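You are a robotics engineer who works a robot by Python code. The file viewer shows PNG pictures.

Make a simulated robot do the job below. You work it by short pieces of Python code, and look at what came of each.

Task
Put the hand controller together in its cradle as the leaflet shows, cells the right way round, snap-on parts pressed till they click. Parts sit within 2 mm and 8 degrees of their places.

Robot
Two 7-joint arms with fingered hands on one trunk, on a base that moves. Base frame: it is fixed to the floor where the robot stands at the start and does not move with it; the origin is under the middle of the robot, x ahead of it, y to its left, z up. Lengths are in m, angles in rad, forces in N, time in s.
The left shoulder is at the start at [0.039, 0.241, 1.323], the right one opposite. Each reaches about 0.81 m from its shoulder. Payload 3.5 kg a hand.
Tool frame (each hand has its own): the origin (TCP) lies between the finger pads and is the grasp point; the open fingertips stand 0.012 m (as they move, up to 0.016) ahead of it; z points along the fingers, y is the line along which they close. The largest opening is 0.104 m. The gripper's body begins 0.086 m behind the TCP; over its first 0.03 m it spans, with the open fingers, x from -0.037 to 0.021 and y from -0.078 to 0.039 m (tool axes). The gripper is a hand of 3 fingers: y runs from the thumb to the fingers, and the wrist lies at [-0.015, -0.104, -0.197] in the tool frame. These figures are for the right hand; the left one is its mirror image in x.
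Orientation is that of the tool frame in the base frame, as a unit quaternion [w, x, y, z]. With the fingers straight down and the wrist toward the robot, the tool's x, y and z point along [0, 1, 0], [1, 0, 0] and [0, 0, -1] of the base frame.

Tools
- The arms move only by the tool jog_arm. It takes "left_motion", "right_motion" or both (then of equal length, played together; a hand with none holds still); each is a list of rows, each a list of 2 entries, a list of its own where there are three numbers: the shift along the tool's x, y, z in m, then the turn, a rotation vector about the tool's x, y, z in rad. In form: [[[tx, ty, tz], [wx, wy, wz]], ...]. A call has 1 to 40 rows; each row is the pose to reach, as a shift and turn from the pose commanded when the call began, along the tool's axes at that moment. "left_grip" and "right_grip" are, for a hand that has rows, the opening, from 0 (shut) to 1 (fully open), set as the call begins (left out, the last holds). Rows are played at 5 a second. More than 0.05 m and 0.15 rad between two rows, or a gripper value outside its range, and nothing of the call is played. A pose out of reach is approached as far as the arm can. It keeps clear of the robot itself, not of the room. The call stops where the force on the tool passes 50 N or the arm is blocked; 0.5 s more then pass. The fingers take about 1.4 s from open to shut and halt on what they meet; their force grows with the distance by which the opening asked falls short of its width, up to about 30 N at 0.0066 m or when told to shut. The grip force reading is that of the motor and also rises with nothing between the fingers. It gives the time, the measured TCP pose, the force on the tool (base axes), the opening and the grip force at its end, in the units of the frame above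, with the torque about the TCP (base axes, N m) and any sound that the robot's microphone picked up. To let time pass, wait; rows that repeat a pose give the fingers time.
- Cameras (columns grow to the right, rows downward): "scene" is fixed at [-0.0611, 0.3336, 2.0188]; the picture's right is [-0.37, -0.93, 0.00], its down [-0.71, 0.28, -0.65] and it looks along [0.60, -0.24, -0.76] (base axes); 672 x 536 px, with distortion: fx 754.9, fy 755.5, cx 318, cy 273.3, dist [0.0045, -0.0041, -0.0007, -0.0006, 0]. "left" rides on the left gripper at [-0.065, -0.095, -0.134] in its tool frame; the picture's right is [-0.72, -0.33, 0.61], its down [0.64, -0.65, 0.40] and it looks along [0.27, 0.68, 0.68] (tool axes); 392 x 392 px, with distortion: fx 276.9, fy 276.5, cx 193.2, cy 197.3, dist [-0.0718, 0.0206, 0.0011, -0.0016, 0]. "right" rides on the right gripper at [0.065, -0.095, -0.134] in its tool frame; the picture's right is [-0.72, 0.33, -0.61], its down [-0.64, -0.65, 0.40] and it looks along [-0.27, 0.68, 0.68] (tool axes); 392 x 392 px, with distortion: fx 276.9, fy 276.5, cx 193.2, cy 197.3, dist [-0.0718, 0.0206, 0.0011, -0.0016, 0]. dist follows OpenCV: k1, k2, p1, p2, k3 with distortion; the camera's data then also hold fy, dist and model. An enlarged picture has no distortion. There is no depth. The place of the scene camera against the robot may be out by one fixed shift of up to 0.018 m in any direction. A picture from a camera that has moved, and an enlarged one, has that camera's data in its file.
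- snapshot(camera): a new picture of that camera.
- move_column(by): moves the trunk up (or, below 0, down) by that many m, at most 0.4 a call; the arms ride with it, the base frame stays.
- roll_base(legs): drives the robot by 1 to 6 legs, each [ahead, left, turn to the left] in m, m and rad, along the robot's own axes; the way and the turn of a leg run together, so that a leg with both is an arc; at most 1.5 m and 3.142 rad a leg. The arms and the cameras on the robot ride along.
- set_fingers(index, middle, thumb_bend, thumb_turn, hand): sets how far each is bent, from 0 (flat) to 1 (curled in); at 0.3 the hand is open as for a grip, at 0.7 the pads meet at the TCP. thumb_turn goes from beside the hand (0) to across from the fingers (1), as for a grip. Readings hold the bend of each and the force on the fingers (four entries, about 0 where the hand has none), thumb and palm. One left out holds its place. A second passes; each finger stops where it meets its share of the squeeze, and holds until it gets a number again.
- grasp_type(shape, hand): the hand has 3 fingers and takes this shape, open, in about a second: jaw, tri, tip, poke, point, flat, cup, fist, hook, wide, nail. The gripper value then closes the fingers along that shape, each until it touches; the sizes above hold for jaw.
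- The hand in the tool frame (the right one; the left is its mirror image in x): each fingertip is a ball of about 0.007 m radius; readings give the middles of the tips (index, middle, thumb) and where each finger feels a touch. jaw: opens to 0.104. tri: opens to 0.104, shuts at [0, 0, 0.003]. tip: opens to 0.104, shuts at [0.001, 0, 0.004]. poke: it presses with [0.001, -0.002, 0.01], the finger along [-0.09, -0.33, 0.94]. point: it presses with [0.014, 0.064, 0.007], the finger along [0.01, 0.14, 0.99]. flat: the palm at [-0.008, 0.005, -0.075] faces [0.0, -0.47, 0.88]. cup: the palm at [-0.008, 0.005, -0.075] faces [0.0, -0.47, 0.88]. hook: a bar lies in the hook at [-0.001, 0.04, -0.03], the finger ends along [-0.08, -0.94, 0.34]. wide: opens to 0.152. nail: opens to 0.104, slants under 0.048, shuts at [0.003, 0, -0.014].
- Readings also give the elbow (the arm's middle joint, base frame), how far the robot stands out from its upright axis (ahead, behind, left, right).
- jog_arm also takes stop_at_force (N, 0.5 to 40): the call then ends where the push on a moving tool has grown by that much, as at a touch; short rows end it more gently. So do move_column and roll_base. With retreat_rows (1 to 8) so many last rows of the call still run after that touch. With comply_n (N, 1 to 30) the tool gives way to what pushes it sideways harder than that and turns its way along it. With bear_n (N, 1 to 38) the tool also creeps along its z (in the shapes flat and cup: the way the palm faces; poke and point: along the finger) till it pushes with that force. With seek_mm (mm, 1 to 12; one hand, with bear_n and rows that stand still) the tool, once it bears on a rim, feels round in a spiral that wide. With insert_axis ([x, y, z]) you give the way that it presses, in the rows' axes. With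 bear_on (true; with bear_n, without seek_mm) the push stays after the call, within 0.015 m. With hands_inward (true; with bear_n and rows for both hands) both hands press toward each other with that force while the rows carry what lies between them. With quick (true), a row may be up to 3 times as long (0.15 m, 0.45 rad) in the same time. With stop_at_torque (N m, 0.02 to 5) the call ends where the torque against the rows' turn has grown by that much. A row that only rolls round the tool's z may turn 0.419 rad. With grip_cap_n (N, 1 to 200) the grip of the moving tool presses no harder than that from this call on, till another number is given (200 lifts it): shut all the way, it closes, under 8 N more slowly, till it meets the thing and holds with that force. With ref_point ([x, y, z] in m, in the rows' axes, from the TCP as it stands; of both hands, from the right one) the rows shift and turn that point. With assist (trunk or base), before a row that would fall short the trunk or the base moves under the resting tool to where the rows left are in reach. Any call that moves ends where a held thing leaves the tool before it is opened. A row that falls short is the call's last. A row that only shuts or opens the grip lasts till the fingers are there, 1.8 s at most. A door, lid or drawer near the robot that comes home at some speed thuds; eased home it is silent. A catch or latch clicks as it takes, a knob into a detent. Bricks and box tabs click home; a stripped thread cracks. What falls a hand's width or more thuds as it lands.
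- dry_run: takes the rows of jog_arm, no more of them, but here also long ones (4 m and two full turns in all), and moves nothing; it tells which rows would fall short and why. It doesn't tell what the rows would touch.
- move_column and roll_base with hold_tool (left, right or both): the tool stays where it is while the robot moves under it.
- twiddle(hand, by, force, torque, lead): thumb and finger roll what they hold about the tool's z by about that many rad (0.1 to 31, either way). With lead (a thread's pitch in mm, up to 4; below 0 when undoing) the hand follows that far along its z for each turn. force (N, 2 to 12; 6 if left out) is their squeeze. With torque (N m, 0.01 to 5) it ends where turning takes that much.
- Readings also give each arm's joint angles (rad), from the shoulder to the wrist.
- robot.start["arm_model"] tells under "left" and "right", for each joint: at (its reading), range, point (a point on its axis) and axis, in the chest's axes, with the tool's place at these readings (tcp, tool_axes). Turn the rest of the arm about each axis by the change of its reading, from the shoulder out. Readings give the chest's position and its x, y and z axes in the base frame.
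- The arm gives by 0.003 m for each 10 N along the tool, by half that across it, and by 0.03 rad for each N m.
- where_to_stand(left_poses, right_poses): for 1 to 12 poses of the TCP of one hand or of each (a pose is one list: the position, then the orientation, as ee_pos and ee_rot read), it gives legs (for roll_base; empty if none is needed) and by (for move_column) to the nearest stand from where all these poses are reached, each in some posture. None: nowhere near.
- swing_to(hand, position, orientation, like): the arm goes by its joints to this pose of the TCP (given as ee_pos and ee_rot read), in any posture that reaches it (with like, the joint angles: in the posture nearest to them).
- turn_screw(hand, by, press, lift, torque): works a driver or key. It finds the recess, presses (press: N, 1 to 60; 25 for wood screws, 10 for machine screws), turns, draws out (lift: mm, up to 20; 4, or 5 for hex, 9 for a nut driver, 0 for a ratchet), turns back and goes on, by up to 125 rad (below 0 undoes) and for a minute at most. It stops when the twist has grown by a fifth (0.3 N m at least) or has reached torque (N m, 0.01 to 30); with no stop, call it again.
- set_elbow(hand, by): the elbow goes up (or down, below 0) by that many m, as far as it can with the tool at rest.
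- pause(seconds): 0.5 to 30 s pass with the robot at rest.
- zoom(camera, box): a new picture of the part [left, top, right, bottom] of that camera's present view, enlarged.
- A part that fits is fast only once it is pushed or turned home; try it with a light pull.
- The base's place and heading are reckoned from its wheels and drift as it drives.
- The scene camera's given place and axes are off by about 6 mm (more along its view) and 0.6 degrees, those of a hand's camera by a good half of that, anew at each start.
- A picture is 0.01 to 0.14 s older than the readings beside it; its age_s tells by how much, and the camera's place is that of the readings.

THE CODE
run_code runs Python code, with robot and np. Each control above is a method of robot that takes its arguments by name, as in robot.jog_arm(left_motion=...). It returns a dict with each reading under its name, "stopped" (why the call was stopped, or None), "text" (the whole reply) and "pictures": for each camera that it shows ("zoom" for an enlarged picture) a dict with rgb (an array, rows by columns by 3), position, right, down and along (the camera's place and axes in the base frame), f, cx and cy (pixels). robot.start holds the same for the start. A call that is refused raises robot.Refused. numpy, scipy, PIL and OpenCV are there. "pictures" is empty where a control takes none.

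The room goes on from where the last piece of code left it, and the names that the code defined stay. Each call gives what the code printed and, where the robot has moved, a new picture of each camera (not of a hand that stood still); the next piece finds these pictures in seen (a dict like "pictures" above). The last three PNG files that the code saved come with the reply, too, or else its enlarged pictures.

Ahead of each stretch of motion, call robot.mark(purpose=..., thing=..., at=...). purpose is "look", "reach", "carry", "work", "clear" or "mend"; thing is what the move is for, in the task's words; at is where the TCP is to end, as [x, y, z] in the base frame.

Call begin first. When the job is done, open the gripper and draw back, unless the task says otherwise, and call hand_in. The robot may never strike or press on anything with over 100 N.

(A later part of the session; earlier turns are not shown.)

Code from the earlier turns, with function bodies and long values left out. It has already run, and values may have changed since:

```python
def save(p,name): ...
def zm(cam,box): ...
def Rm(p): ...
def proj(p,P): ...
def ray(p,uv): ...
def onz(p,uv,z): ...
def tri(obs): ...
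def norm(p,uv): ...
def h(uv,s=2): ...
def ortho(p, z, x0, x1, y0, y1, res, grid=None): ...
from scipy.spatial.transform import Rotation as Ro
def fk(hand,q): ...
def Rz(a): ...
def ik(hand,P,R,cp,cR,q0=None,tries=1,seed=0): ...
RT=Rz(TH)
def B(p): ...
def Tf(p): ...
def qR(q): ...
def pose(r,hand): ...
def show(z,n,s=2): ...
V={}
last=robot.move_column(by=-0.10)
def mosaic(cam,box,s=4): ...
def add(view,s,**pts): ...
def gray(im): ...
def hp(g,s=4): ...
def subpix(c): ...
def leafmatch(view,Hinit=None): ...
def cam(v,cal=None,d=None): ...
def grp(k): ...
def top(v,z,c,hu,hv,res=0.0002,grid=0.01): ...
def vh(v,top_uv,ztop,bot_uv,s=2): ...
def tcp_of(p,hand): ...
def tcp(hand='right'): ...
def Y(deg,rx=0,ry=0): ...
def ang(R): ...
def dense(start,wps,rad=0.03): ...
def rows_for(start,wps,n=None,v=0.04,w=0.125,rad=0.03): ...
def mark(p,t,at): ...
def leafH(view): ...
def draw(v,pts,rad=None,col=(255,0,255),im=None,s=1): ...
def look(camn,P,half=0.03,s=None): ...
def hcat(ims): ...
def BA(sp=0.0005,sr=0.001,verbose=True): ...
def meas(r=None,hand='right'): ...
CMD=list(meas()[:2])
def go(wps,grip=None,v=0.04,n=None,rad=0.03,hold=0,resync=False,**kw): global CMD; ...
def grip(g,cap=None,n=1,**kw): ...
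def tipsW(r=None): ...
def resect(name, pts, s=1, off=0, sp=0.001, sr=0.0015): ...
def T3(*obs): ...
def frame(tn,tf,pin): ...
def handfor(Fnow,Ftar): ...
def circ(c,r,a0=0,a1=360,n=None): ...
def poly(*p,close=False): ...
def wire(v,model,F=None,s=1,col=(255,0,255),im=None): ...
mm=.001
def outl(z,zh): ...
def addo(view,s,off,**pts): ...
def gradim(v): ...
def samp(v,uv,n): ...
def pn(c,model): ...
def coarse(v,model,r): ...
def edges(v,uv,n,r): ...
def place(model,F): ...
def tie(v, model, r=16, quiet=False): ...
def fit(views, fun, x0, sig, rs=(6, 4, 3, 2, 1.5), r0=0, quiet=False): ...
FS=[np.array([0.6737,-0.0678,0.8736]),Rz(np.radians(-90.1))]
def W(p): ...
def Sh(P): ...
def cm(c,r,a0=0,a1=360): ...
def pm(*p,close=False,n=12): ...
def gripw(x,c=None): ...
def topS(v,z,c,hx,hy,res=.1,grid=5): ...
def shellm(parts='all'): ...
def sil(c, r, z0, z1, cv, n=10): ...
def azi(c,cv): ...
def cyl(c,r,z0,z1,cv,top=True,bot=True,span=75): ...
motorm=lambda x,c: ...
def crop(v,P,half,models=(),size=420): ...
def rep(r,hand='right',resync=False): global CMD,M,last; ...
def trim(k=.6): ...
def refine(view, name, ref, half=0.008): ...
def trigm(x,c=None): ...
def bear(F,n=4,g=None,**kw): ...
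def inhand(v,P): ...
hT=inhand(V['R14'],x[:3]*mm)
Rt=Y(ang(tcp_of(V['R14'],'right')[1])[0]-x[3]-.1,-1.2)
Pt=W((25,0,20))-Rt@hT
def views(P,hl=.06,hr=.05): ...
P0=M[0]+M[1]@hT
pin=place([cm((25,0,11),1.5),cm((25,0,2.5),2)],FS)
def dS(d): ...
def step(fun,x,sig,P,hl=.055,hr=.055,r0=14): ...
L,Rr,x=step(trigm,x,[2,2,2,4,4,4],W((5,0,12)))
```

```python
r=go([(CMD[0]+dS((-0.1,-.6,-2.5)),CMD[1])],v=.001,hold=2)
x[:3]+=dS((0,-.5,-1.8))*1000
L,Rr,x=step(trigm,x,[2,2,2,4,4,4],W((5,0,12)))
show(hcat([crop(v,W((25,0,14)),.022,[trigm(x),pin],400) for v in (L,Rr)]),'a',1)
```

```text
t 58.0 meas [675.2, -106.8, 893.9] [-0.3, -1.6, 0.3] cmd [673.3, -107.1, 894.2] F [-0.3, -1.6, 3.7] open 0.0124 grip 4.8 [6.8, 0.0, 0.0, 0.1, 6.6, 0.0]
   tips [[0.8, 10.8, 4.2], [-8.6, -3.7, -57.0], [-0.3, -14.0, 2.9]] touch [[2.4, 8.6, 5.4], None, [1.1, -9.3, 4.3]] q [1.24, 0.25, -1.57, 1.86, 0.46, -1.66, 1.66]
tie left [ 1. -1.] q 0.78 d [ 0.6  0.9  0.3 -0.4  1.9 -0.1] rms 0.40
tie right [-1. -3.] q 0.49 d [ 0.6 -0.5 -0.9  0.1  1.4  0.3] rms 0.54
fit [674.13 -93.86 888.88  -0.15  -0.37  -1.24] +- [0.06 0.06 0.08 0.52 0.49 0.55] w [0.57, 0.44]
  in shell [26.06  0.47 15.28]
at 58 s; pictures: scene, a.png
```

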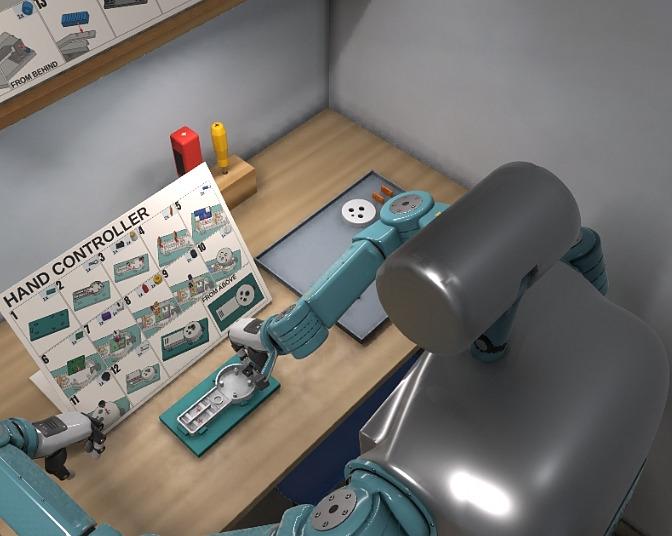

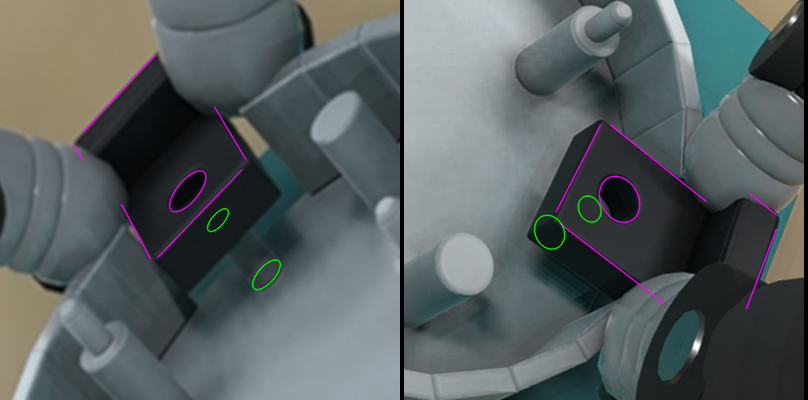

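```python
mark('clear','trigger',CMD[0]+[0,0,.015])
r=go([(CMD[0]+dS((0,0,0.3)),CMD[1])],grip=0.22,n=2,hold=2)
r=go([(CMD[0]+dS((3,0,18)),CMD[1])],v=.01)
x=np.r_[W((25.3,0,8.3))*1000,0,0,0]
L,Rr,x=step(trigm,x,[2,2,2,4,8,4],W((5,0,12)))
show(hcat([crop(v,W((25,0,10)),.022,[trigm(x),pin],500) for v in (L,Rr)]),'a',1)
```

```text
t 60.2 meas [674.8, -107.4, 892.8] [-0.2, -1.5, 0.2] cmd [673.3, -107.1, 894.5] F [-0.4, 0.3, 0.2] open 0.0219 grip 0.1 [0.1, 0.0, 0.1, 0.0, 0.1, 0.1]
   tips [[-0.3, 17.8, 4.7], [-8.6, -3.7, -57.0], [0.2, -19.7, 3.3]] touch [] q [1.24, 0.25, -1.57, 1.86, 0.46, -1.66, 1.66]
t 61.5 meas [674.2, -110.1, 910.7] [-0.2, -1.5, 0.3] cmd [673.3, -110.1, 912.5] F [-0.8, 0.2, 0.2] open 0.0227 grip 0.1 [0.0, 0.0, 0.0, 0.1, 0.0, 0.0]
   tips [[-0.4, 18.0, 4.6], [-8.3, -4.1, -49.6], [0.1, -19.0, 2.2]] touch [] q [1.26, 0.26, -1.54, 1.89, 0.48, -1.7, 1.65]
tie left [ 1. -1.] q 0.81 d [ 0.4  0.7  0.4 -0.   1.4  0.1] rms 0.39
tie right [0. 1.] q 0.58 d [ 0.2  0.1 -0.2 -0.   0.  -0.6] rms 0.52
fit [673.89 -93.28 881.16  -1.23  -0.67  -0.54] +- [0.06 0.06 0.08 0.39 0.47 0.54] w [0.63, 0.54]
  in shell [25.48  0.23  7.56]
at 61 s; pictures: scene, right, a.png
```

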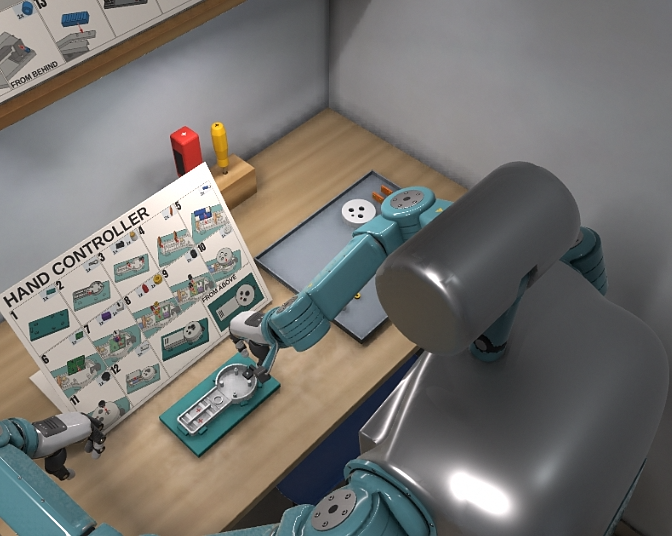

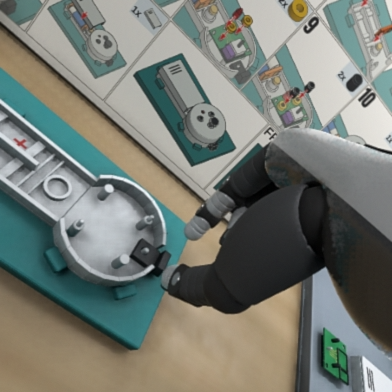

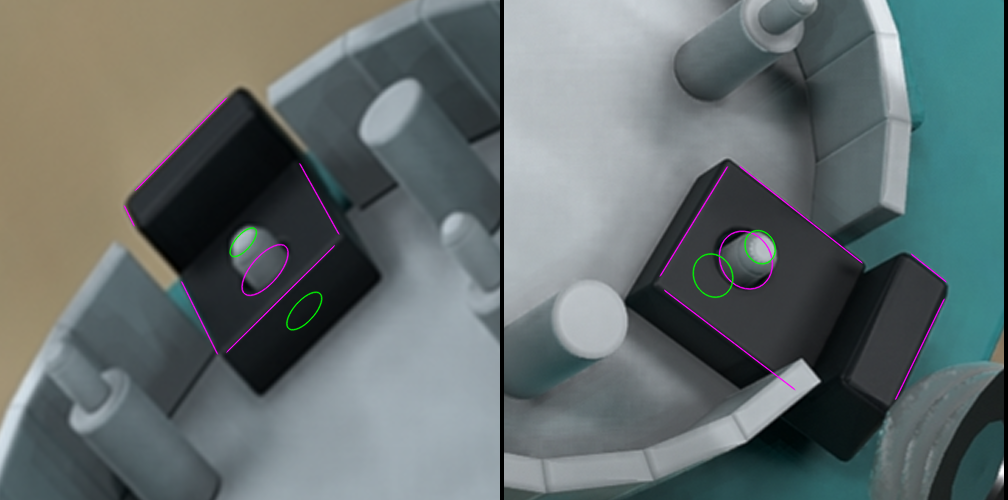

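```python
def sph(p,r,cv,a0,a1,n=24):
    # outline of a ball; angles as seen in the picture (0 = right, 90 = down)
    o=np.array(cv['position']);w=p-o;D=np.linalg.norm(w);w=w/D;a=cv['right']-w*(w@cv['right']);a/=np.linalg.norm(a);b=np.cross(w,a)
    t=np.radians(np.linspace(a0,a1,n))[:,None];return p+r*(np.cos(t)*a+np.sin(t)*b)
ims=[]
for k,tp in [('R12',[[0.7,20.7,4.0],[-.9,-22,2.4]]),('R13',[[-0.5,19.6,3.7],[.4,-20.5,3.3]]),('R15',[[.8,10.8,4.2],[-.3,-14,2.9]])]:
    v=dict(V[k]);v['d']=np.zeros(6);T,R=tcp_of(v,'right')
    fi=lambda x,c:[sph(T+R@(x[:3]*mm),x[3]*mm,c,60 if k!='R15' else 140,215)]
    xi=fit([v],fi,[1,tp[0][1],4.2,6.3],[2,1,.4,1],r0=12)
    ft=lambda x,c:[sph(T+R@(x[:3]*mm),x[3]*mm,c,170,265)]
    xt_=fit([v],ft,[1,tp[1][1],2.8,8],[2,1,.4,.3],r0=12)
    ims.append(crop(v,T,.027,[lambda c:fi(xi,c)+ft(xt_,c)],480))
show(hcat(ims),'a',1)
```

```text
fit [ 0.94 22.25  3.98  6.75] +- [0.22 0.41 0.38 0.18] w [0.83]
fit [  0.3  -21.22   2.72   7.95] +- [0.34 0.25 0.39 0.25] w [0.7]
fit [ 1.18 20.69  4.05  6.71] +- [0.2  0.37 0.38 0.14] w [0.71]
fit [  0.82 -19.33   2.7    7.95] +- [0.32 0.24 0.39 0.23] w [0.62]
fit [ 1.24 11.83  4.08  6.42] +- [0.59 0.51 0.39 0.55] w [0.5]
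fit [  0.55 -13.     2.7    7.92] +- [0.32 0.25 0.39 0.23] w [0.66]
at 61 s; pictures: a.png
```

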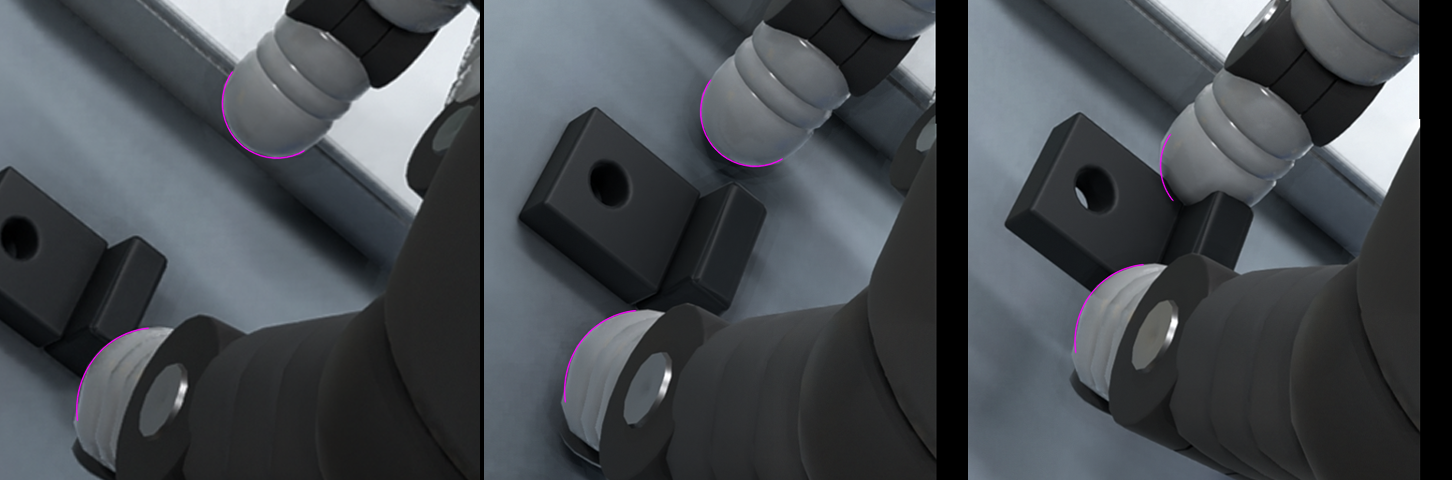

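```python
def ccl(c,r,z,cv,a0=0,a1=360,n=30):
    c=np.array(c[:2])*mm;a=azi(c,cv);return circ([*c,z*mm],r*mm,a+a0,a+a1,n=n)
def motm(x,c):   # x: u, v, z of the bottom
    return [ccl(x,4.55,x[2]+16.2,c),ccl(x,5.8,x[2]+11.8,c,-100,100,18),ccl(x,5.8,x[2]+.3,c,-70,70,12)]+sil(x[:2]*mm,.0059,(x[2]+1)*mm,(x[2]+11)*mm,c)
GC=np.array([.0008,-.0002])
def aim(fun,x0,sig,half=.025,r0=22,gp=None):
    # where the part's grasp point lies in the tool frame, by the right camera
    v=look('right',np.array(x0[:3])*mm+[0,0,.005],half,6);x=fit([v],fun,x0,sig,r0=r0)
    P=x[:3]*mm if gp is None else gp(x);T,R=tcp_of(v,'right');return v,x,P-T
trim()
mark('reach','motor',(0.656,-0.324,0.877))
r=go([((0.666,-0.2,0.925),Y(0,-1)),((0.656,-0.3248,0.925),Y(0,-1)),((0.656,-0.3248,0.896),Y(0,-1))],rad=.025)
v,x,d=aim(motm,[656,-324.2,865],[2,2,.05]);print(d*1000)
show(crop(v,x[:3]*mm+[0,0,.01],.022,[lambda c:motm(x,c)],450),'a',1)
```

```text
t 63.5 meas [654.4, -324.1, 895.9] [-0.1, -1.1, -0.1] cmd [656.0, -324.8, 896.0] F [-0.3, -0.3, -0.5] open 0.0227 grip 0.0 [0.0, 0.0, 0.0, 0.1, 0.1, 0.1]
   tips [[-0.4, 18.0, 4.6], [-7.8, -3.3, -47.5], [0.1, -19.0, 2.2]] touch [] q [1.16, 1.02, -1.53, 2.33, 0.43, -1.4, 1.52]
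fit [ 655.73 -323.62  865.  ] +- [0.06 0.05 0.05] w [0.41]
[  1.2951  -0.3489 -30.3376]
at 64 s; pictures: scene, right, a.png
```

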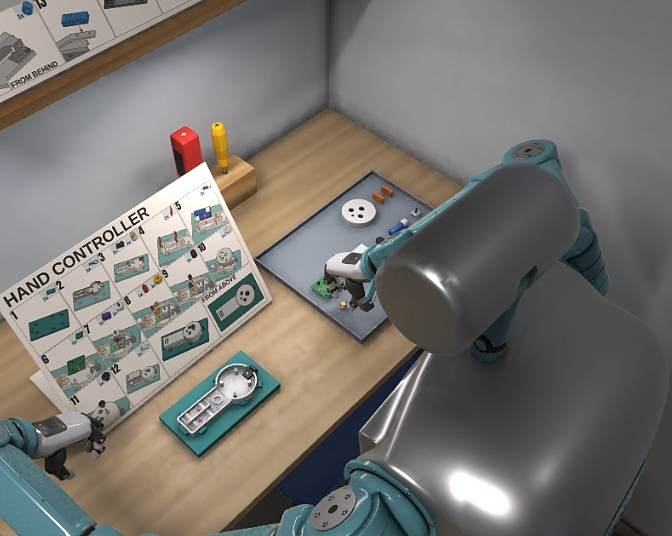

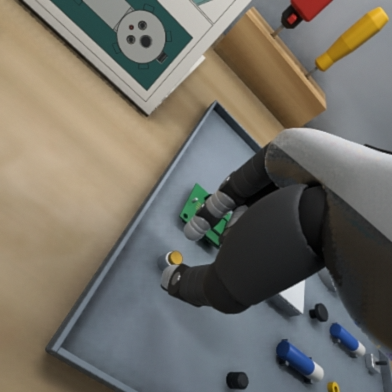

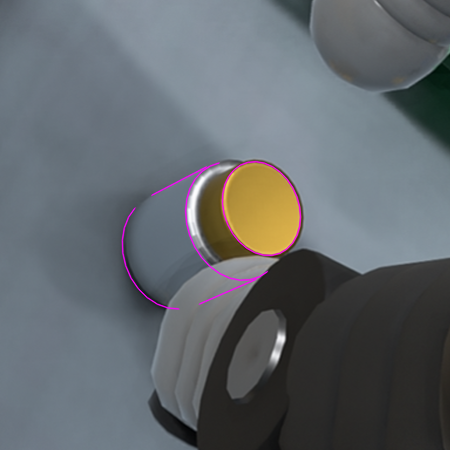

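```python
def aim(fun,x0,sig,half=.025,r0=22,gp=None,quiet=False):
    v=look('right',np.array(x0[:3])*mm+[0,0,.005],half,6);T,R=tcp_of(v,'right');v['d']=np.r_[M[0]-T,0,0,0]
    x=fit([v],fun,x0,sig,r0=r0,quiet=quiet)
    P=x[:3]*mm if gp is None else gp(x);return v,x,P-M[0]
def corr(d):
    e=d-CMD[1]@np.r_[GC,0];return np.r_[e[:2],0]
tg=CMD[0]+corr(d);tg[2]=0.877
r=go([(tg+[0,0,.008],CMD[1]),(tg,CMD[1])],v=.008,rad=.004,hold=1)
v,x,d=aim(motm,x,[2,2,.05]);print(corr(d)*1000)
show(crop(v,x[:3]*mm+[0,0,.01],.022,[lambda c:motm(x,c)],450),'a',1)
```

```text
t 65.0 meas [657.0, -325.0, 877.6] [-0.2, -1.2, -0.1] cmd [657.5, -325.9, 877.0] F [-0.3, -0.2, 1.0] open 0.0227 grip 0.0 [0.0, 0.0, 0.0, 0.0, 0.1, 0.0]
   tips [[-0.4, 18.0, 4.6], [-7.8, -3.3, -47.5], [0.1, -19.0, 2.2]] touch [] q [1.14, 1.01, -1.57, 2.29, 0.37, -1.36, 1.54]
fit [ 657.19 -325.45  865.  ] +- [0.06 0.05 0.05] w [0.4]
[ 0.3832 -1.2706  0.    ]
at 65 s; pictures: scene, right, a.png
```

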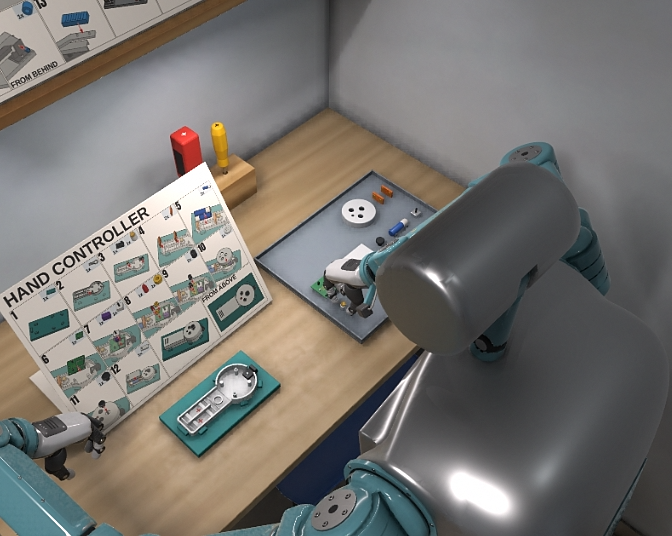

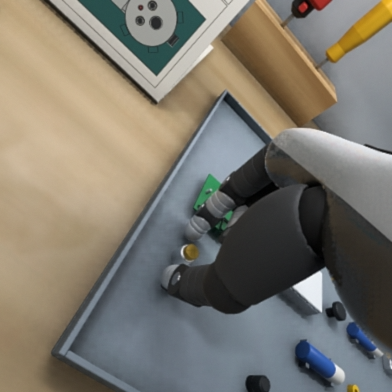

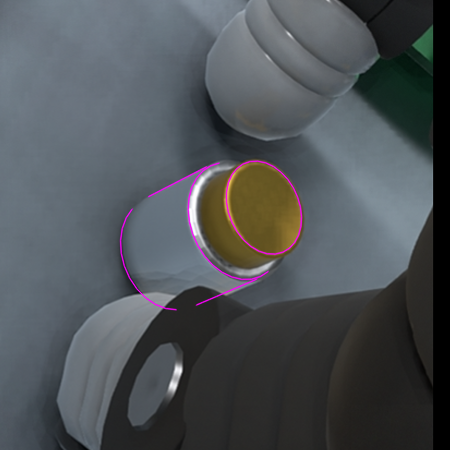

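```python
r=go([(CMD[0]+[0,-.001,0.0002],CMD[1])],grip=0,n=2,hold=3,grip_cap_n=4)
v,x,d=aim(motm,x,[2,2,.05]);print(d*1000)
hM=inhand(v,x[:3]*mm);print(hM*1000)
mark('carry','motor',W((-44.1,0,20)))
r=go([(CMD[0]+[0,0,.02],CMD[1])],v=.01)
v2=look('right',M[0],.025,6)
show(hcat([crop(v,x[:3]*mm+[0,0,.01],.022,[lambda c:motm(x,c)],450),crop(v2,x[:3]*mm+[0,0,.03],.022,[],450)]),'a',1)
```

```text
t 66.9 meas [657.5, -326.4, 877.9] [-0.2, -1.2, -0.1] cmd [657.5, -326.9, 877.2] F [-0.3, 0.1, 0.1] open 0.0056 grip 4.7 [4.6, 0.1, 0.1, 0.0, 4.5, 0.0]
   tips [[2.1, 8.8, 4.6], [-7.6, -2.7, -54.7], [0.5, -13.0, 2.5]] touch [[-0.3, 5.6, 4.3], None, [-1.0, -6.9, 2.8]] q [1.14, 1.01, -1.57, 2.29, 0.37, -1.35, 1.54]
fit [ 657.65 -326.43  865.  ] +- [0.07 0.05 0.05] w [0.34]
[  0.1826  -0.0772 -12.8778]
[-0.0748 -0.0998 12.8787]
t 68.2 meas [656.2, -327.0, 897.1] [-0.2, -1.2, -0.2] cmd [657.5, -326.9, 897.2] F [0.4, 0.2, -0.5] open 0.006 grip 4.1 [4.5, 0.0, 0.1, 0.0, 4.6, 0.0]
   tips [[2.1, 8.8, 4.6], [-7.6, -2.7, -54.7], [0.5, -13.0, 2.5]] touch [[0.6, 5.2, 3.9], None, [-0.9, -7.0, 3.4]] q [1.18, 1.03, -1.54, 2.33, 0.43, -1.39, 1.52]
at 68 s; pictures: scene, right, a.png
```

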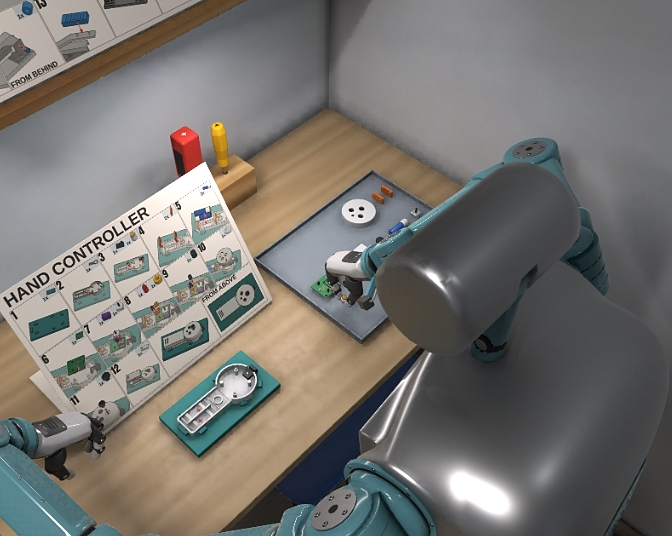

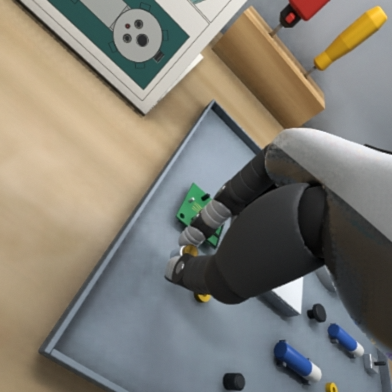

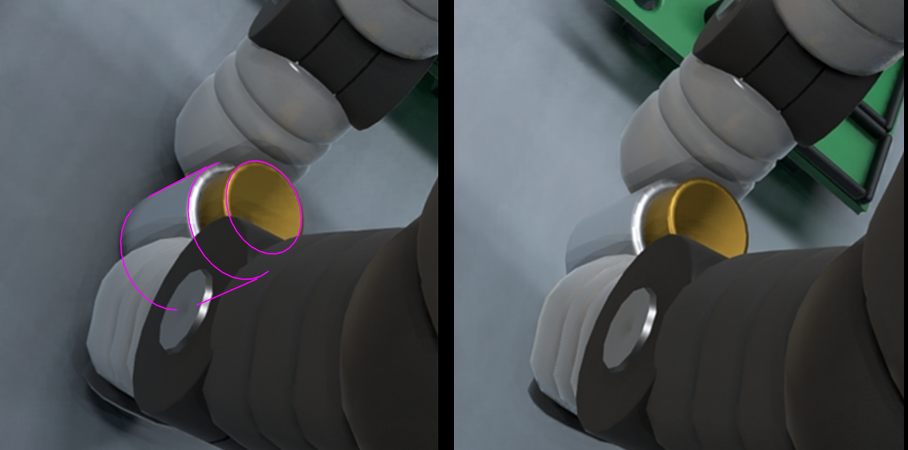

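```python
def axis_cyl(P,ax,r,z0,z1,c,n=10):
    d=np.array(c['position'])-P;t=np.cross(ax,d);t/=np.linalg.norm(t)
    return [np.linspace(P+ax*z0*mm+s*r*mm*t,P+ax*z1*mm+s*r*mm*t,n) for s in(1,-1)]
def axis_circ(P,ax,r,z,c,a0=0,a1=360,n=30):
    d=np.array(c['position'])-P;t=np.cross(ax,d);t/=np.linalg.norm(t);e=np.cross(t,ax);a=np.radians(np.linspace(a0,a1,n))[:,None]
    return P+ax*z*mm+r*mm*(np.cos(a)*e+np.sin(a)*t)
def rev(spec):
    # upright round part: x = bottom u,v,z (mm), lean toward +u, +v (deg)
    def f(x,c):
        P=np.array(x[:3])*mm;ax=np.array([np.radians(x[3]),np.radians(x[4]),1.]);ax/=np.linalg.norm(ax);o=[]
        for s in spec:
            o+=[axis_circ(P,ax,s[1],s[2],c,-s[3],s[3],max(10,int(s[3]/6)))] if s[0]=='c' else axis_cyl(P,ax,s[1],s[2],s[3],c)
        return o
    return f
motf=rev([('c',4.55,16.2,180),('c',5.8,11.8,100),('c',5.8,.3,70),('s',5.9,1,11),('s',4.75,12.5,15.5)])
Rt=Y(60,-1.2);Pt=W((-44.1,0,13.5))-Rt@hM
r=go([((0.662,-0.29,0.925),Y(5,-1.2)),(Pt+[0,0,.025],Rt),(Pt,Rt)],rad=.03)
P0=M[0]+M[1]@hM
L,Rr,x=step(motf,[*P0*1000,0,0],[2,2,2,3,3],W((-44,0,12)),.06,.07)
ringm=place([cm((-44.1,.05,6.2),6.4)],FS)
show(hcat([crop(v,W((-44,0,16)),.028,[lambda c:motf(x,c),ringm,shellm()],550) for v in (L,Rr)]),'a',1)
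```

```text
t 71.1 meas [673.1, -23.4, 900.2] [59.7, -1.3, 0.1] cmd [673.6, -23.8, 900.0] F [0.7, -0.4, -0.1] open 0.006 grip 4.3 [4.4, 0.0, 0.0, 0.0, 4.5, 0.1]
   tips [[2.1, 8.8, 4.6], [-7.6, -2.7, -54.7], [0.5, -13.0, 2.5]] touch [[0.0, 5.2, 3.9], None, [-0.5, -6.5, 3.3]] q [1.37, 0.24, -1.62, 1.64, 0.89, -0.89, 0.61]
tie left [ 2. -1.] q 0.78 d [0.3 0.8 0.5 0.  1.  0.4] rms 0.39
tie right [-7.  3.] q 0.58 d [1.2 0.5 0.2 0.3 0.7 1.2] rms 0.51
fit [673.   -23.79 888.25   0.03   0.38] +- [0.16 0.16 0.09 0.71 0.76] w [0.27, 0.28]
  in shell [-44.01  -0.78  14.65]
at 71 s; pictures: scene, right, a.png
```

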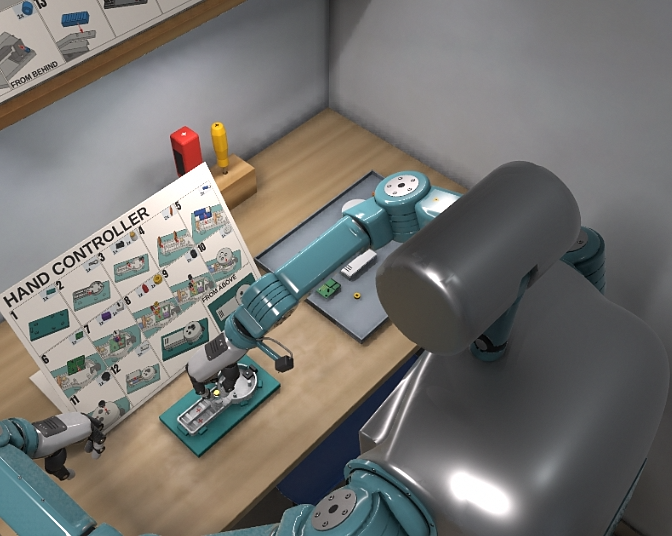

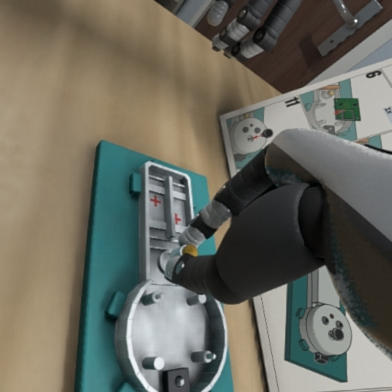

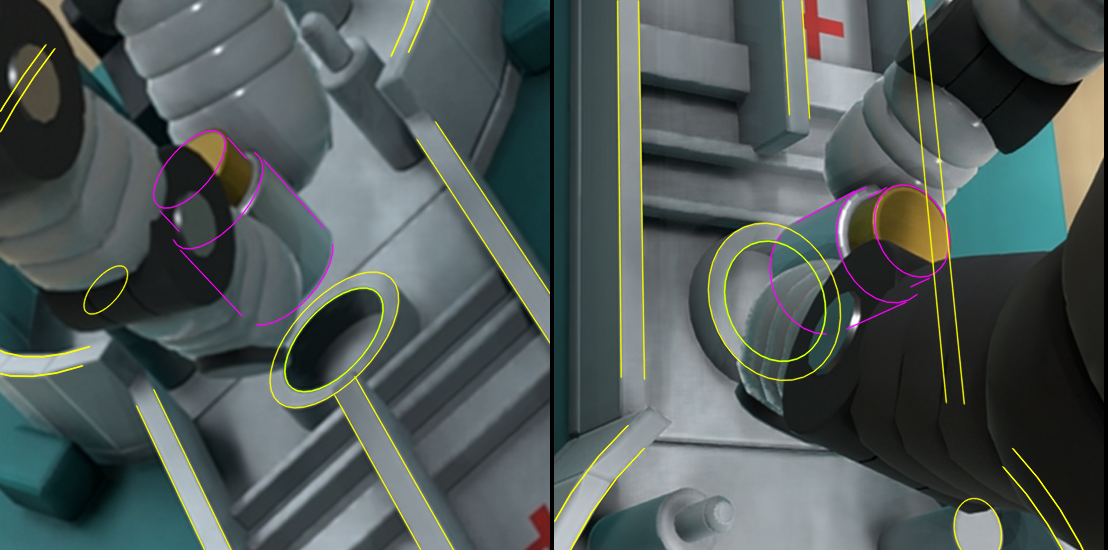

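```python
def toward(x,tgt,v=.002,hold=1,**kw):
    d=W(tgt)-np.array(x[:3])*mm
    wps=[(CMD[0]+[d[0],d[1],d[2]*.5],CMD[1]),(CMD[0]+d,CMD[1])] if abs(d[2])>.003 else [(CMD[0]+d,CMD[1])]
    go(wps,v=v,rad=.002,hold=hold,**kw);x=np.array(x);x[:3]=W(tgt)*1000;return x
x=toward(x,(-44.1,0.05,7.5))
L,Rr,x=step(motf,x,[2,2,2,3,3],W((-44,0,12)),.06,.07)
show(hcat([crop(v,W((-44,0,12)),.022,[lambda c:motf(x,c),ringm],450) for v in (L,Rr)]),'a',1)
```

```text
t 72.6 meas [675.0, -22.6, 892.7] [59.6, -1.4, 0.0] cmd [674.5, -23.7, 892.8] F [-0.3, 0.1, -0.6] open 0.006 grip 3.6 [4.5, 0.1, 0.0, 0.1, 4.5, 0.0]
   tips [[2.1, 8.8, 4.6], [-7.6, -2.7, -54.7], [0.5, -13.0, 2.5]] touch [[0.2, 4.8, 4.3], None, [-1.3, -6.8, 2.8]] q [1.35, 0.24, -1.62, 1.62, 0.88, -0.88, 0.61]
tie left [1. 0.] q 0.72 d [ 0.2  0.9  0.5 -0.3  1.1  0.5] rms 0.38
tie right [-4.  2.] q 0.62 d [ 0.8  0.1 -0.   0.8  0.2  0.5] rms 0.52
fit [674.75 -23.14 880.58   0.81   0.04] +- [0.13 0.14 0.08 0.57 0.64] w [0.29, 0.35]
  in shell [-44.67   0.97   6.98]
at 73 s; pictures: scene, right, a.png
```

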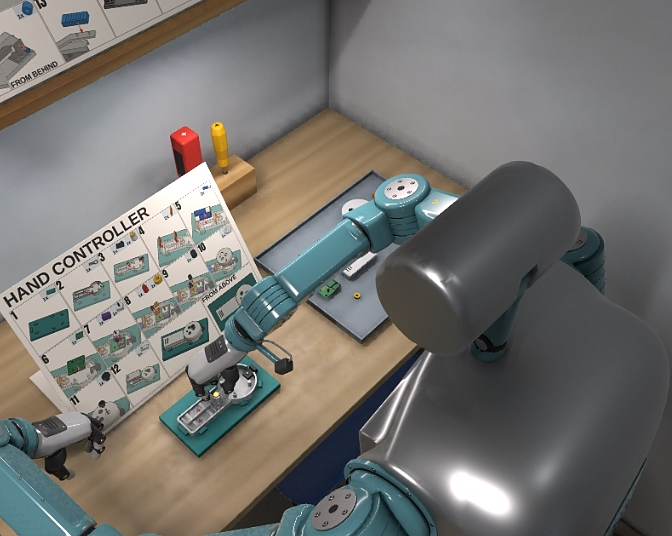

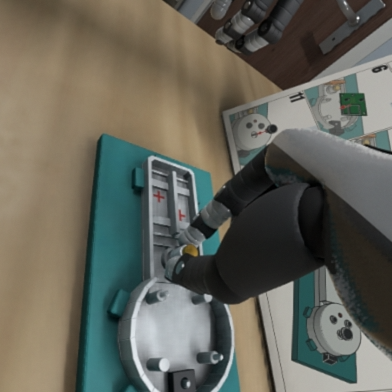

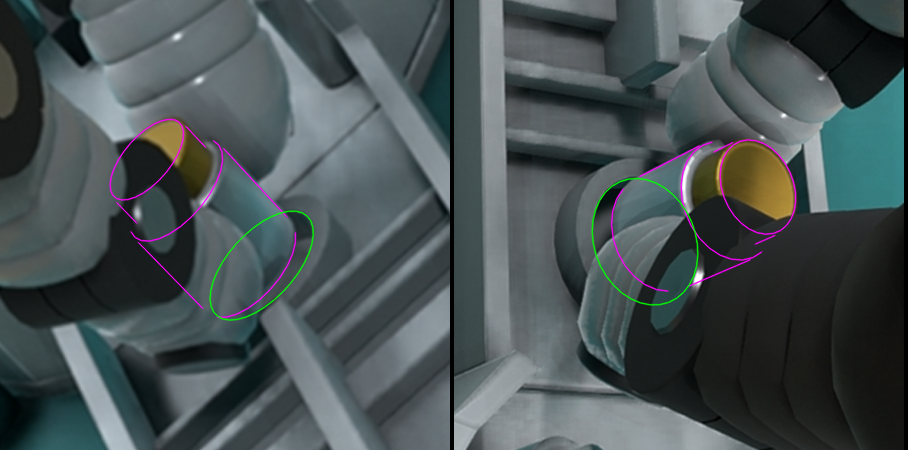

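```python
d=W((-44.1,.05,7))-x[:3]*mm
r=go([(CMD[0]+d+[0,0,-.0003],CMD[1]),(CMD[0]+d+[0,0,-.0025],CMD[1])],v=.0008,rad=.0003,hold=2)
x[:3]=W((-44.1,0,4.7))*1000
L,Rr,x=step(motf,x,[2,2,2,3,3],W((-44,0,12)),.06,.07)
show(hcat([crop(v,W((-44,0,12)),.022,[lambda c:motf(x,c),ringm],450) for v in (L,Rr)]),'a',1)
```

```text
t 74.5 meas [674.2, -23.3, 890.2] [59.6, -1.4, 0.1] cmd [673.5, -24.3, 890.3] F [-0.1, -0.1, -0.3] open 0.006 grip 3.9 [4.4, 0.0, 0.0, 0.1, 4.6, 0.0]
   tips [[2.1, 8.8, 4.6], [-7.6, -2.7, -54.7], [0.5, -13.0, 2.5]] touch [[0.7, 5.0, 4.1], None, [-1.0, -6.7, 3.0]] q [1.35, 0.24, -1.62, 1.62, 0.88, -0.88, 0.61]
tie left [ 1. -1.] q 0.69 d [ 0.2  0.8  0.3 -0.4  1.   0.3] rms 0.39
tie right [-6. -3.] q 0.58 d [ 1.1 -0.1 -0.1  0.1  0.1 -0.1] rms 0.50
fit [673.79 -23.88 878.57   0.93  -0.47] +- [0.11 0.13 0.08 0.52 0.61] w [0.28, 0.38]
  in shell [-43.92   0.01   4.97]
at 75 s; pictures: scene, a.png
```

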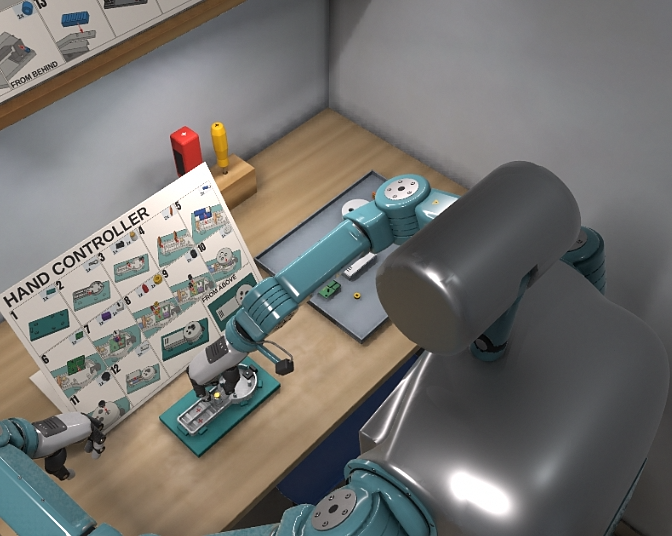

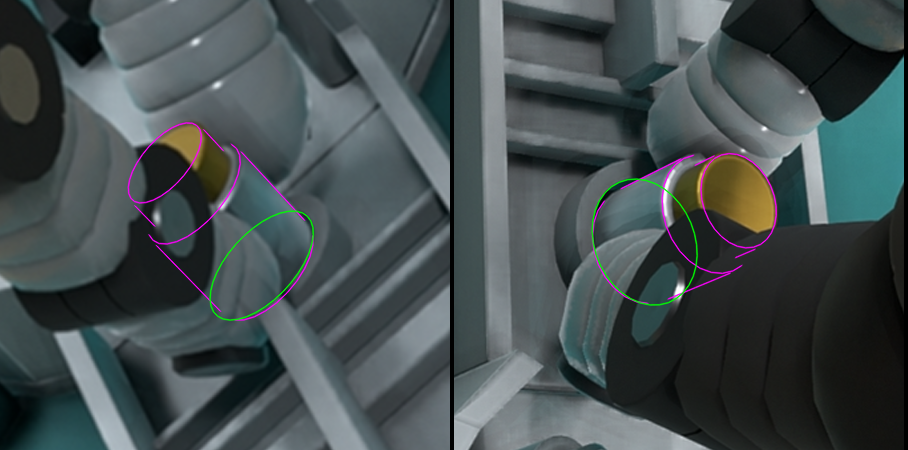

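```python
r=bear(2.5,6)
mark('clear','motor',CMD[0]+[0,0,.03])
r=go([(CMD[0]+[0,0,.0005],CMD[1])],grip=0.14,n=2,hold=1)
r=go([(CMD[0]+[0,0,.03],CMD[1])],v=.012)
L,Rr,x=step(motf,[*W((-44.1,0,2.2))*1000,0,0],[2,2,2,5,5],W((-44,0,12)),.06,.07)
show(hcat([crop(v,W((-44,0,12)),.022,[lambda c:motf(x,c),ringm],450) for v in (L,Rr)]),'a',1)
```

```text
t 75.9 meas [674.3, -23.1, 889.5] [59.7, -1.5, 0.0] cmd [674.3, -23.1, 889.5] F [0.2, -0.5, 2.2] open 0.0076 grip 3.4 [8.2, 0.1, 0.1, 0.1, 4.9, 0.1]
   tips [[2.1, 8.8, 4.6], [-7.6, -2.7, -54.7], [0.9, -12.4, 3.1]] touch [[-0.3, 6.9, 6.3], None, [-0.2, -7.6, 3.3]] q [1.35, 0.24, -1.62, 1.62, 0.87, -0.87, 0.61]
t 77.3 meas [673.6, -24.1, 889.1] [59.7, -1.3, 0.1] cmd [674.3, -23.1, 890.0] F [0.0, -1.1, 0.0] open 0.0136 grip 0.0 [0.8, 0.0, 0.1, 0.0, 0.0, 0.1]
   tips [[-0.4, 12.5, 3.8], [-7.6, -2.7, -54.7], [0.2, -15.0, 2.7]] touch [[4.3, 15.0, 6.9], None, None] q [1.35, 0.24, -1.62, 1.62, 0.87, -0.88, 0.61]
t 78.8 meas [674.5, -24.0, 918.3] [59.7, -1.4, 0.1] cmd [674.3, -23.1, 920.0] F [-0.1, -0.8, 0.7] open 0.0149 grip 0.1 [0.1, 0.1, 0.1, 0.1, 0.0, 0.0]
   tips [[0.7, 15.2, 3.6], [-8.2, -2.2, -49.3], [0.2, -15.0, 2.7]] touch [] q [1.39, 0.25, -1.59, 1.66, 0.92, -0.93, 0.61]
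tie left [ 1. -2.] q 0.85 d [0.5 0.8 0.4 0.1 1.2 0.1] rms 0.40
tie right [-5.  5.] q 0.67 d [ 1.2  0.8 -0.2  1.5  0.7  0.4] rms 0.47
fit [673.95 -23.55 876.87  -0.36   0.19] +- [0.14 0.11 0.07 0.56 0.5 ] w [0.52, 0.33]
  in shell [-44.25   0.17   3.27]
at 79 s; pictures: scene, right, a.png
```

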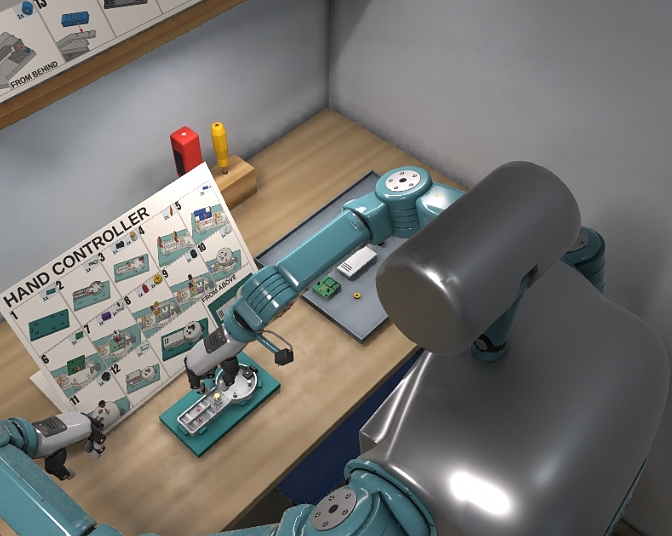

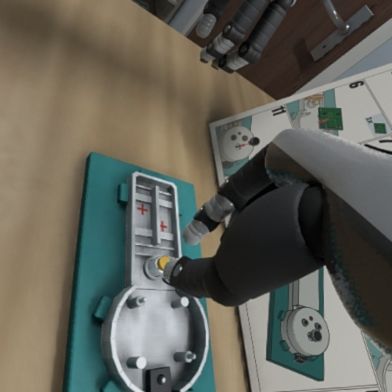

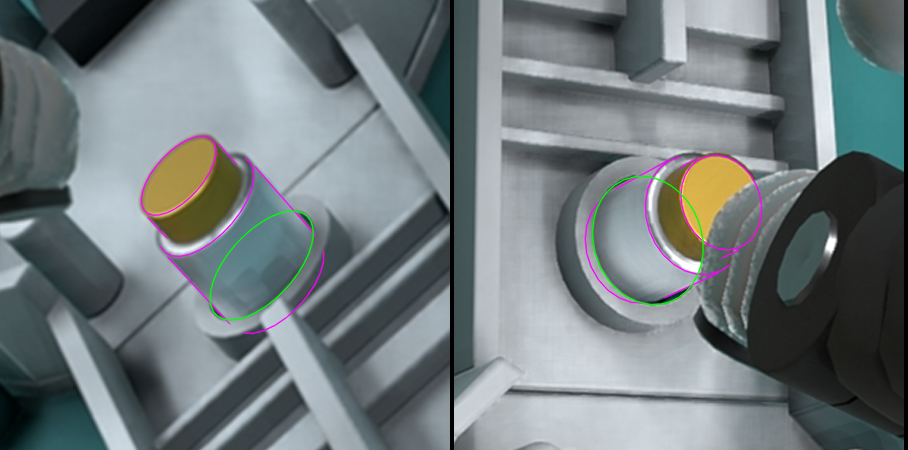

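```python
def boxf(x,c,dims=None,top_only=False,n=14):
    # x: bottom middle u,v,z, yaw, roll about cx, pitch about cy (deg); dims (along cx, along cy, height)
    a,b,hh=dims if dims is not None else x[6:9]
    R=Rz(np.radians(x[3]-90))@Ro.from_rotvec(np.radians([x[4],x[5],0])).as_matrix();P=np.array(x[:3])*mm
    q=R.T@(np.array(c['position'])-P)*1000;cs_=[(a/2,b/2),(-a/2,b/2),(-a/2,-b/2),(a/2,-b/2)]
    vis=[q[1]>b/2,q[0]<-a/2,q[1]<-b/2,q[0]>a/2] if 'vis' not in c else c['vis'];c['vis']=vis
    o=[]
    for i in range(4):
        p0,p1=cs_[i],cs_[(i+1)%4];k=max(4,int(n*np.hypot(p0[0]-p1[0],p0[1]-p1[1])/16))
        o+=pm((*p0,hh),(*p1,hh),n=k)
        if top_only: continue
        if vis[i]: o+=pm((*p0,0),(*p1,0),n=k)
        if vis[i] or vis[i-1]: o+=pm((*p0,0),(*p0,hh),n=max(4,int(n*hh/16)))
    return place(o,(P,R))
cB=cam(V['B'])
for n,uv in dict(p1far=(396,208),p1near=(521,284),p2far=(501,127),p2near=(625,202)).items(): print(n,onz(cB,h(uv),.882)*1000)
print(vh(V['B'],(514,290),.882,(511,358)))
xp1=fit([V['B'],V['R2'],V['R0']],boxf,[803,-596,865,0,0,0,4.4,33,17],[3,3,.3,3,.01,.01,1,2,2],r0=12)
xp2=fit([V['B'],V['R2'],V['R0']],boxf,[803,-624,865,0,0,0,4.4,33,17],[3,3,.3,3,.01,.01,1,2,2],r0=12)
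show(hcat([crop(V[k],(.803,-.61,.874),.04,[lambda c:boxf(xp1,dict(c)),lambda c:boxf(xp2,dict(c))],500) for k in['B','R2','R0']]),'a',1)
```

```text
p1far [ 812.3039 -591.0631  882.    ]
p1near [ 783.3977 -591.4982  882.    ]
p2far [ 812.184  -619.8496  882.    ]
p2near [ 783.3405 -620.1356  882.    ]
(array([ 0.7833, -0.5895,  0.882 ]), np.float64(0.8651236135261968))
Traceback (most recent call last):
  File "code62", line 19, in <module>
    xp1=fit([V['B'],V['R2'],V['R0']],boxf,[803,-596,865,0,0,0,4.4,33,17],[3,3,.3,3,.01,.01,1,2,2],r0=12)
  File "code43", line 48, in fit
    so=least_squares(f,x,x_scale=sig,diff_step=None);x=so.x
  File "code43", line 47, in <lambda>
    f=lambda x:np.concatenate([(x-x0)/sig]+[((proj(c,np.concatenate(fun(x,c)))-e)*n).sum(1)*np.sqrt(w)/1.5 for c,(e,n,w) in zip(cs,E)])
                                              ~~~~~~~~~~~~~~~~~~~~~~~~~~~~~~~~^~
ValueError: operands could not be broadcast together with shapes (132,2) (138,2)
at 79 s; pictures: none, as the robot has not moved
```

```python
def boxf(x,c,dims=None,top_only=False,n=(12,20,12)):
    a,b,hh=dims if dims is not None else x[6:9]
    R=Rz(np.radians(x[3]-90))@Ro.from_rotvec(np.radians([x[4],x[5],0])).as_matrix();P=np.array(x[:3])*mm
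    q=R.T@(np.array(c['position'])-P)*1000;cs_=[(a/2,b/2),(-a/2,b/2),(-a/2,-b/2),(a/2,-b/2)]
    vis=[q[1]>b/2,q[0]<-a/2,q[1]<-b/2,q[0]>a/2] if 'vis' not in c else c['vis'];c['vis']=vis
    o=[]
    for i in range(4):
        p0,p1=cs_[i],cs_[(i+1)%4];k=n[i%2]
        o+=pm((*p0,hh),(*p1,hh),n=k)
        if top_only: continue
        if vis[i]: o+=pm((*p0,0),(*p1,0),n=k)
        if vis[i] or vis[i-1]: o+=pm((*p0,0),(*p0,hh),n=n[2])
    return place(o,(P,R))
pf=lambda x,c:boxf(x,c,n=(5,30,16))
xp1=fit([V['B'],V['R2'],V['R0']],pf,[797.8,-591.2,865,0,0,0,4.2,30,17],[3,3,.3,3,.01,.01,1,2,2],r0=12)
xp2=fit([V['B'],V['R2'],V['R0']],pf,[797.8,-620,865,0,0,0,4.2,30,17],[3,3,.3,3,.01,.01,1,2,2],r0=12)
show(hcat([crop(V[k],(.798,-.606,.874),.036,[lambda c:pf(xp1,dict(c)),lambda c:pf(xp2,dict(c))],450) for k in['B','R2','R0']]),'a',1)
def chk(P,R,q0=None):
    cR=RT.T@np.array(last['chest axes']).T;cp=Tf(last['chest position'])
    e,q,pts=ik('right',np.array(P,float),R,cp,cR,q0=q0 if q0 is not None else last['right_joint angles'])[0];return round(e*1000,1),q.round(2),pts[3].round(3)
for y in [0,-45,-90,45,90]: print(y,chk((.798,-.62,.885),Y(y)),chk(W((-113.4,0,20)),Y(y)))
```

```text
fit [ 797.49 -590.56  865.68   -0.02    0.     -0.      3.57   29.6    16.89] +- [0.18 0.22 0.25 0.44 0.01 0.01 0.14 0.21 0.17] w [0.72, 0.59, 0.56]
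fit [ 797.3  -619.14  865.73   -0.18    0.     -0.      3.66   29.57   16.78] +- [0.18 0.23 0.25 0.47 0.01 0.01 0.15 0.21 0.17] w [0.71, 0.54, 0.59]
0 (np.float64(0.0), array([ 1.31,  1.27, -1.57,  1.34,  1.36, -0.57,  0.28]), array([ 0.433, -0.649,  1.183])) (np.float64(0.0), array([ 1.3 , -0.27, -1.61,  1.22,  0.55, -1.54,  1.63]), array([ 0.55 , -0.247,  1.118]))
-45 (np.float64(0.0), array([ 1.37,  1.16, -1.62,  1.45,  0.79, -1.06,  1.48]), array([ 0.462, -0.631,  1.179])) (np.float64(35.9), array([ 1.3 , -0.38, -1.57,  1.03,  0.69, -1.79,  2.23]), array([ 0.536, -0.219,  1.125]))
-90 (np.float64(0.0), array([ 1.46,  0.88, -1.71,  1.12,  0.97, -1.49,  2.04]), array([ 0.526, -0.575,  1.175])) (np.float64(74.0), array([ 1.39, -0.38, -1.57,  0.89,  1.12, -1.84,  2.9 ]), array([ 0.544, -0.218,  1.147]))
45 (np.float64(0.0), array([ 1.19,  1.04, -1.24,  0.74,  2.11, -1.06, -1.27]), array([ 0.48 , -0.612,  1.151])) (np.float64(0.0), array([ 1.33, -0.04, -1.6 ,  1.4 ,  0.73, -1.06,  0.91]), array([ 0.577, -0.315,  1.121]))
90 (np.float64(34.7), array([ 1.42,  0.76, -1.77,  0.2 ,  2.46, -1.51, -2.14]), array([ 0.545, -0.544,  1.157])) (np.float64(0.0), array([ 1.35, -0.04, -1.54,  1.12,  1.5 , -0.86, -0.41]), array([ 0.579, -0.314,  1.128]))
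at 79 s; pictures: a.png
```

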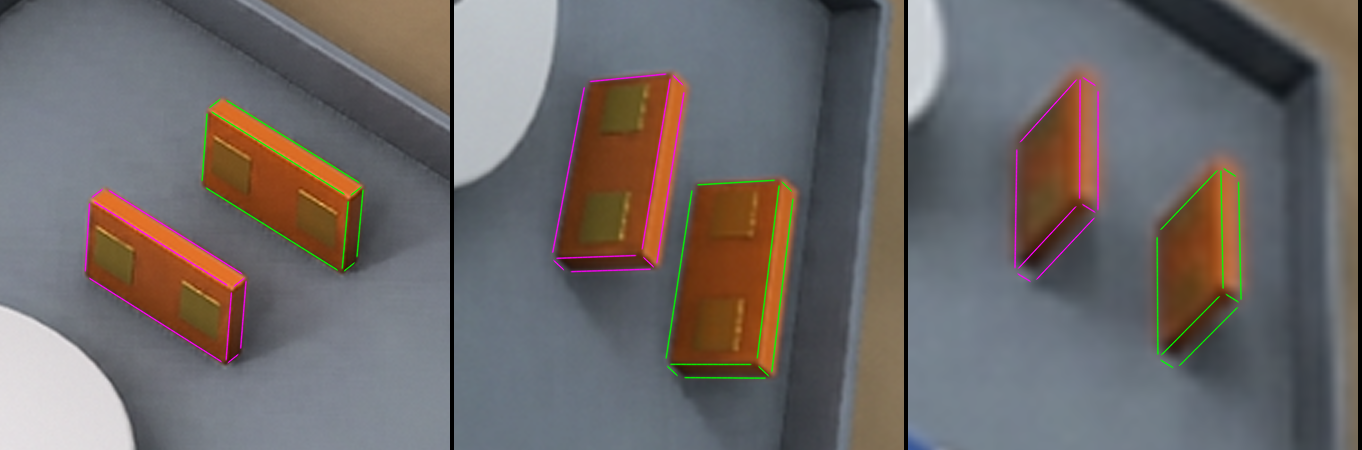

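```python
plf=lambda x,c:boxf(x,c,dims=(3.8,29.8,16.9),n=(5,30,16))
trim()
mark('reach','contact plate',(0.7975,-0.5914,0.8835))
r=go([((0.68,-0.12,0.945),Y(45,-1.5)),((0.71,-0.33,0.95),Y(15,-1.5)),((0.7975,-0.5914,0.94),Y(0,-1.5)),((0.7975,-0.5914,0.898),Y(0,-1.5))],grip=.355,rad=.04)
v,x,d=aim(plf,[797.5,-590.6,865.4,0,0,0],[2,2,.05,3,.01,.01],half=.03);print(corr(d)*1000)
show(crop(v,x[:3]*mm+[0,0,.012],.03,[lambda c:plf(x,c)],500),'a',1)
```

```text
t 82.9 meas [798.6, -591.8, 899.7] [0.3, -1.2, -0.2] cmd [797.5, -591.4, 898.0] F [0.6, 0.7, 0.1] open 0.0364 grip 0.1 [0.0, 0.1, 0.1, 0.0, 0.0, 0.0]
   tips [[1.4, 25.8, 3.8], [-8.7, -3.6, -46.8], [0.1, -25.5, 3.3]] touch [] q [1.3, 1.29, -1.5, 1.48, 1.2, -0.63, 0.46]
fit [ 798.71 -592.08  865.4    -0.23   -0.     -0.  ] +- [0.06 0.03 0.05 0.12 0.01 0.01] w [0.65]
[ 0.3184 -1.0515  0.    ]
at 83 s; pictures: scene, right, a.png
```

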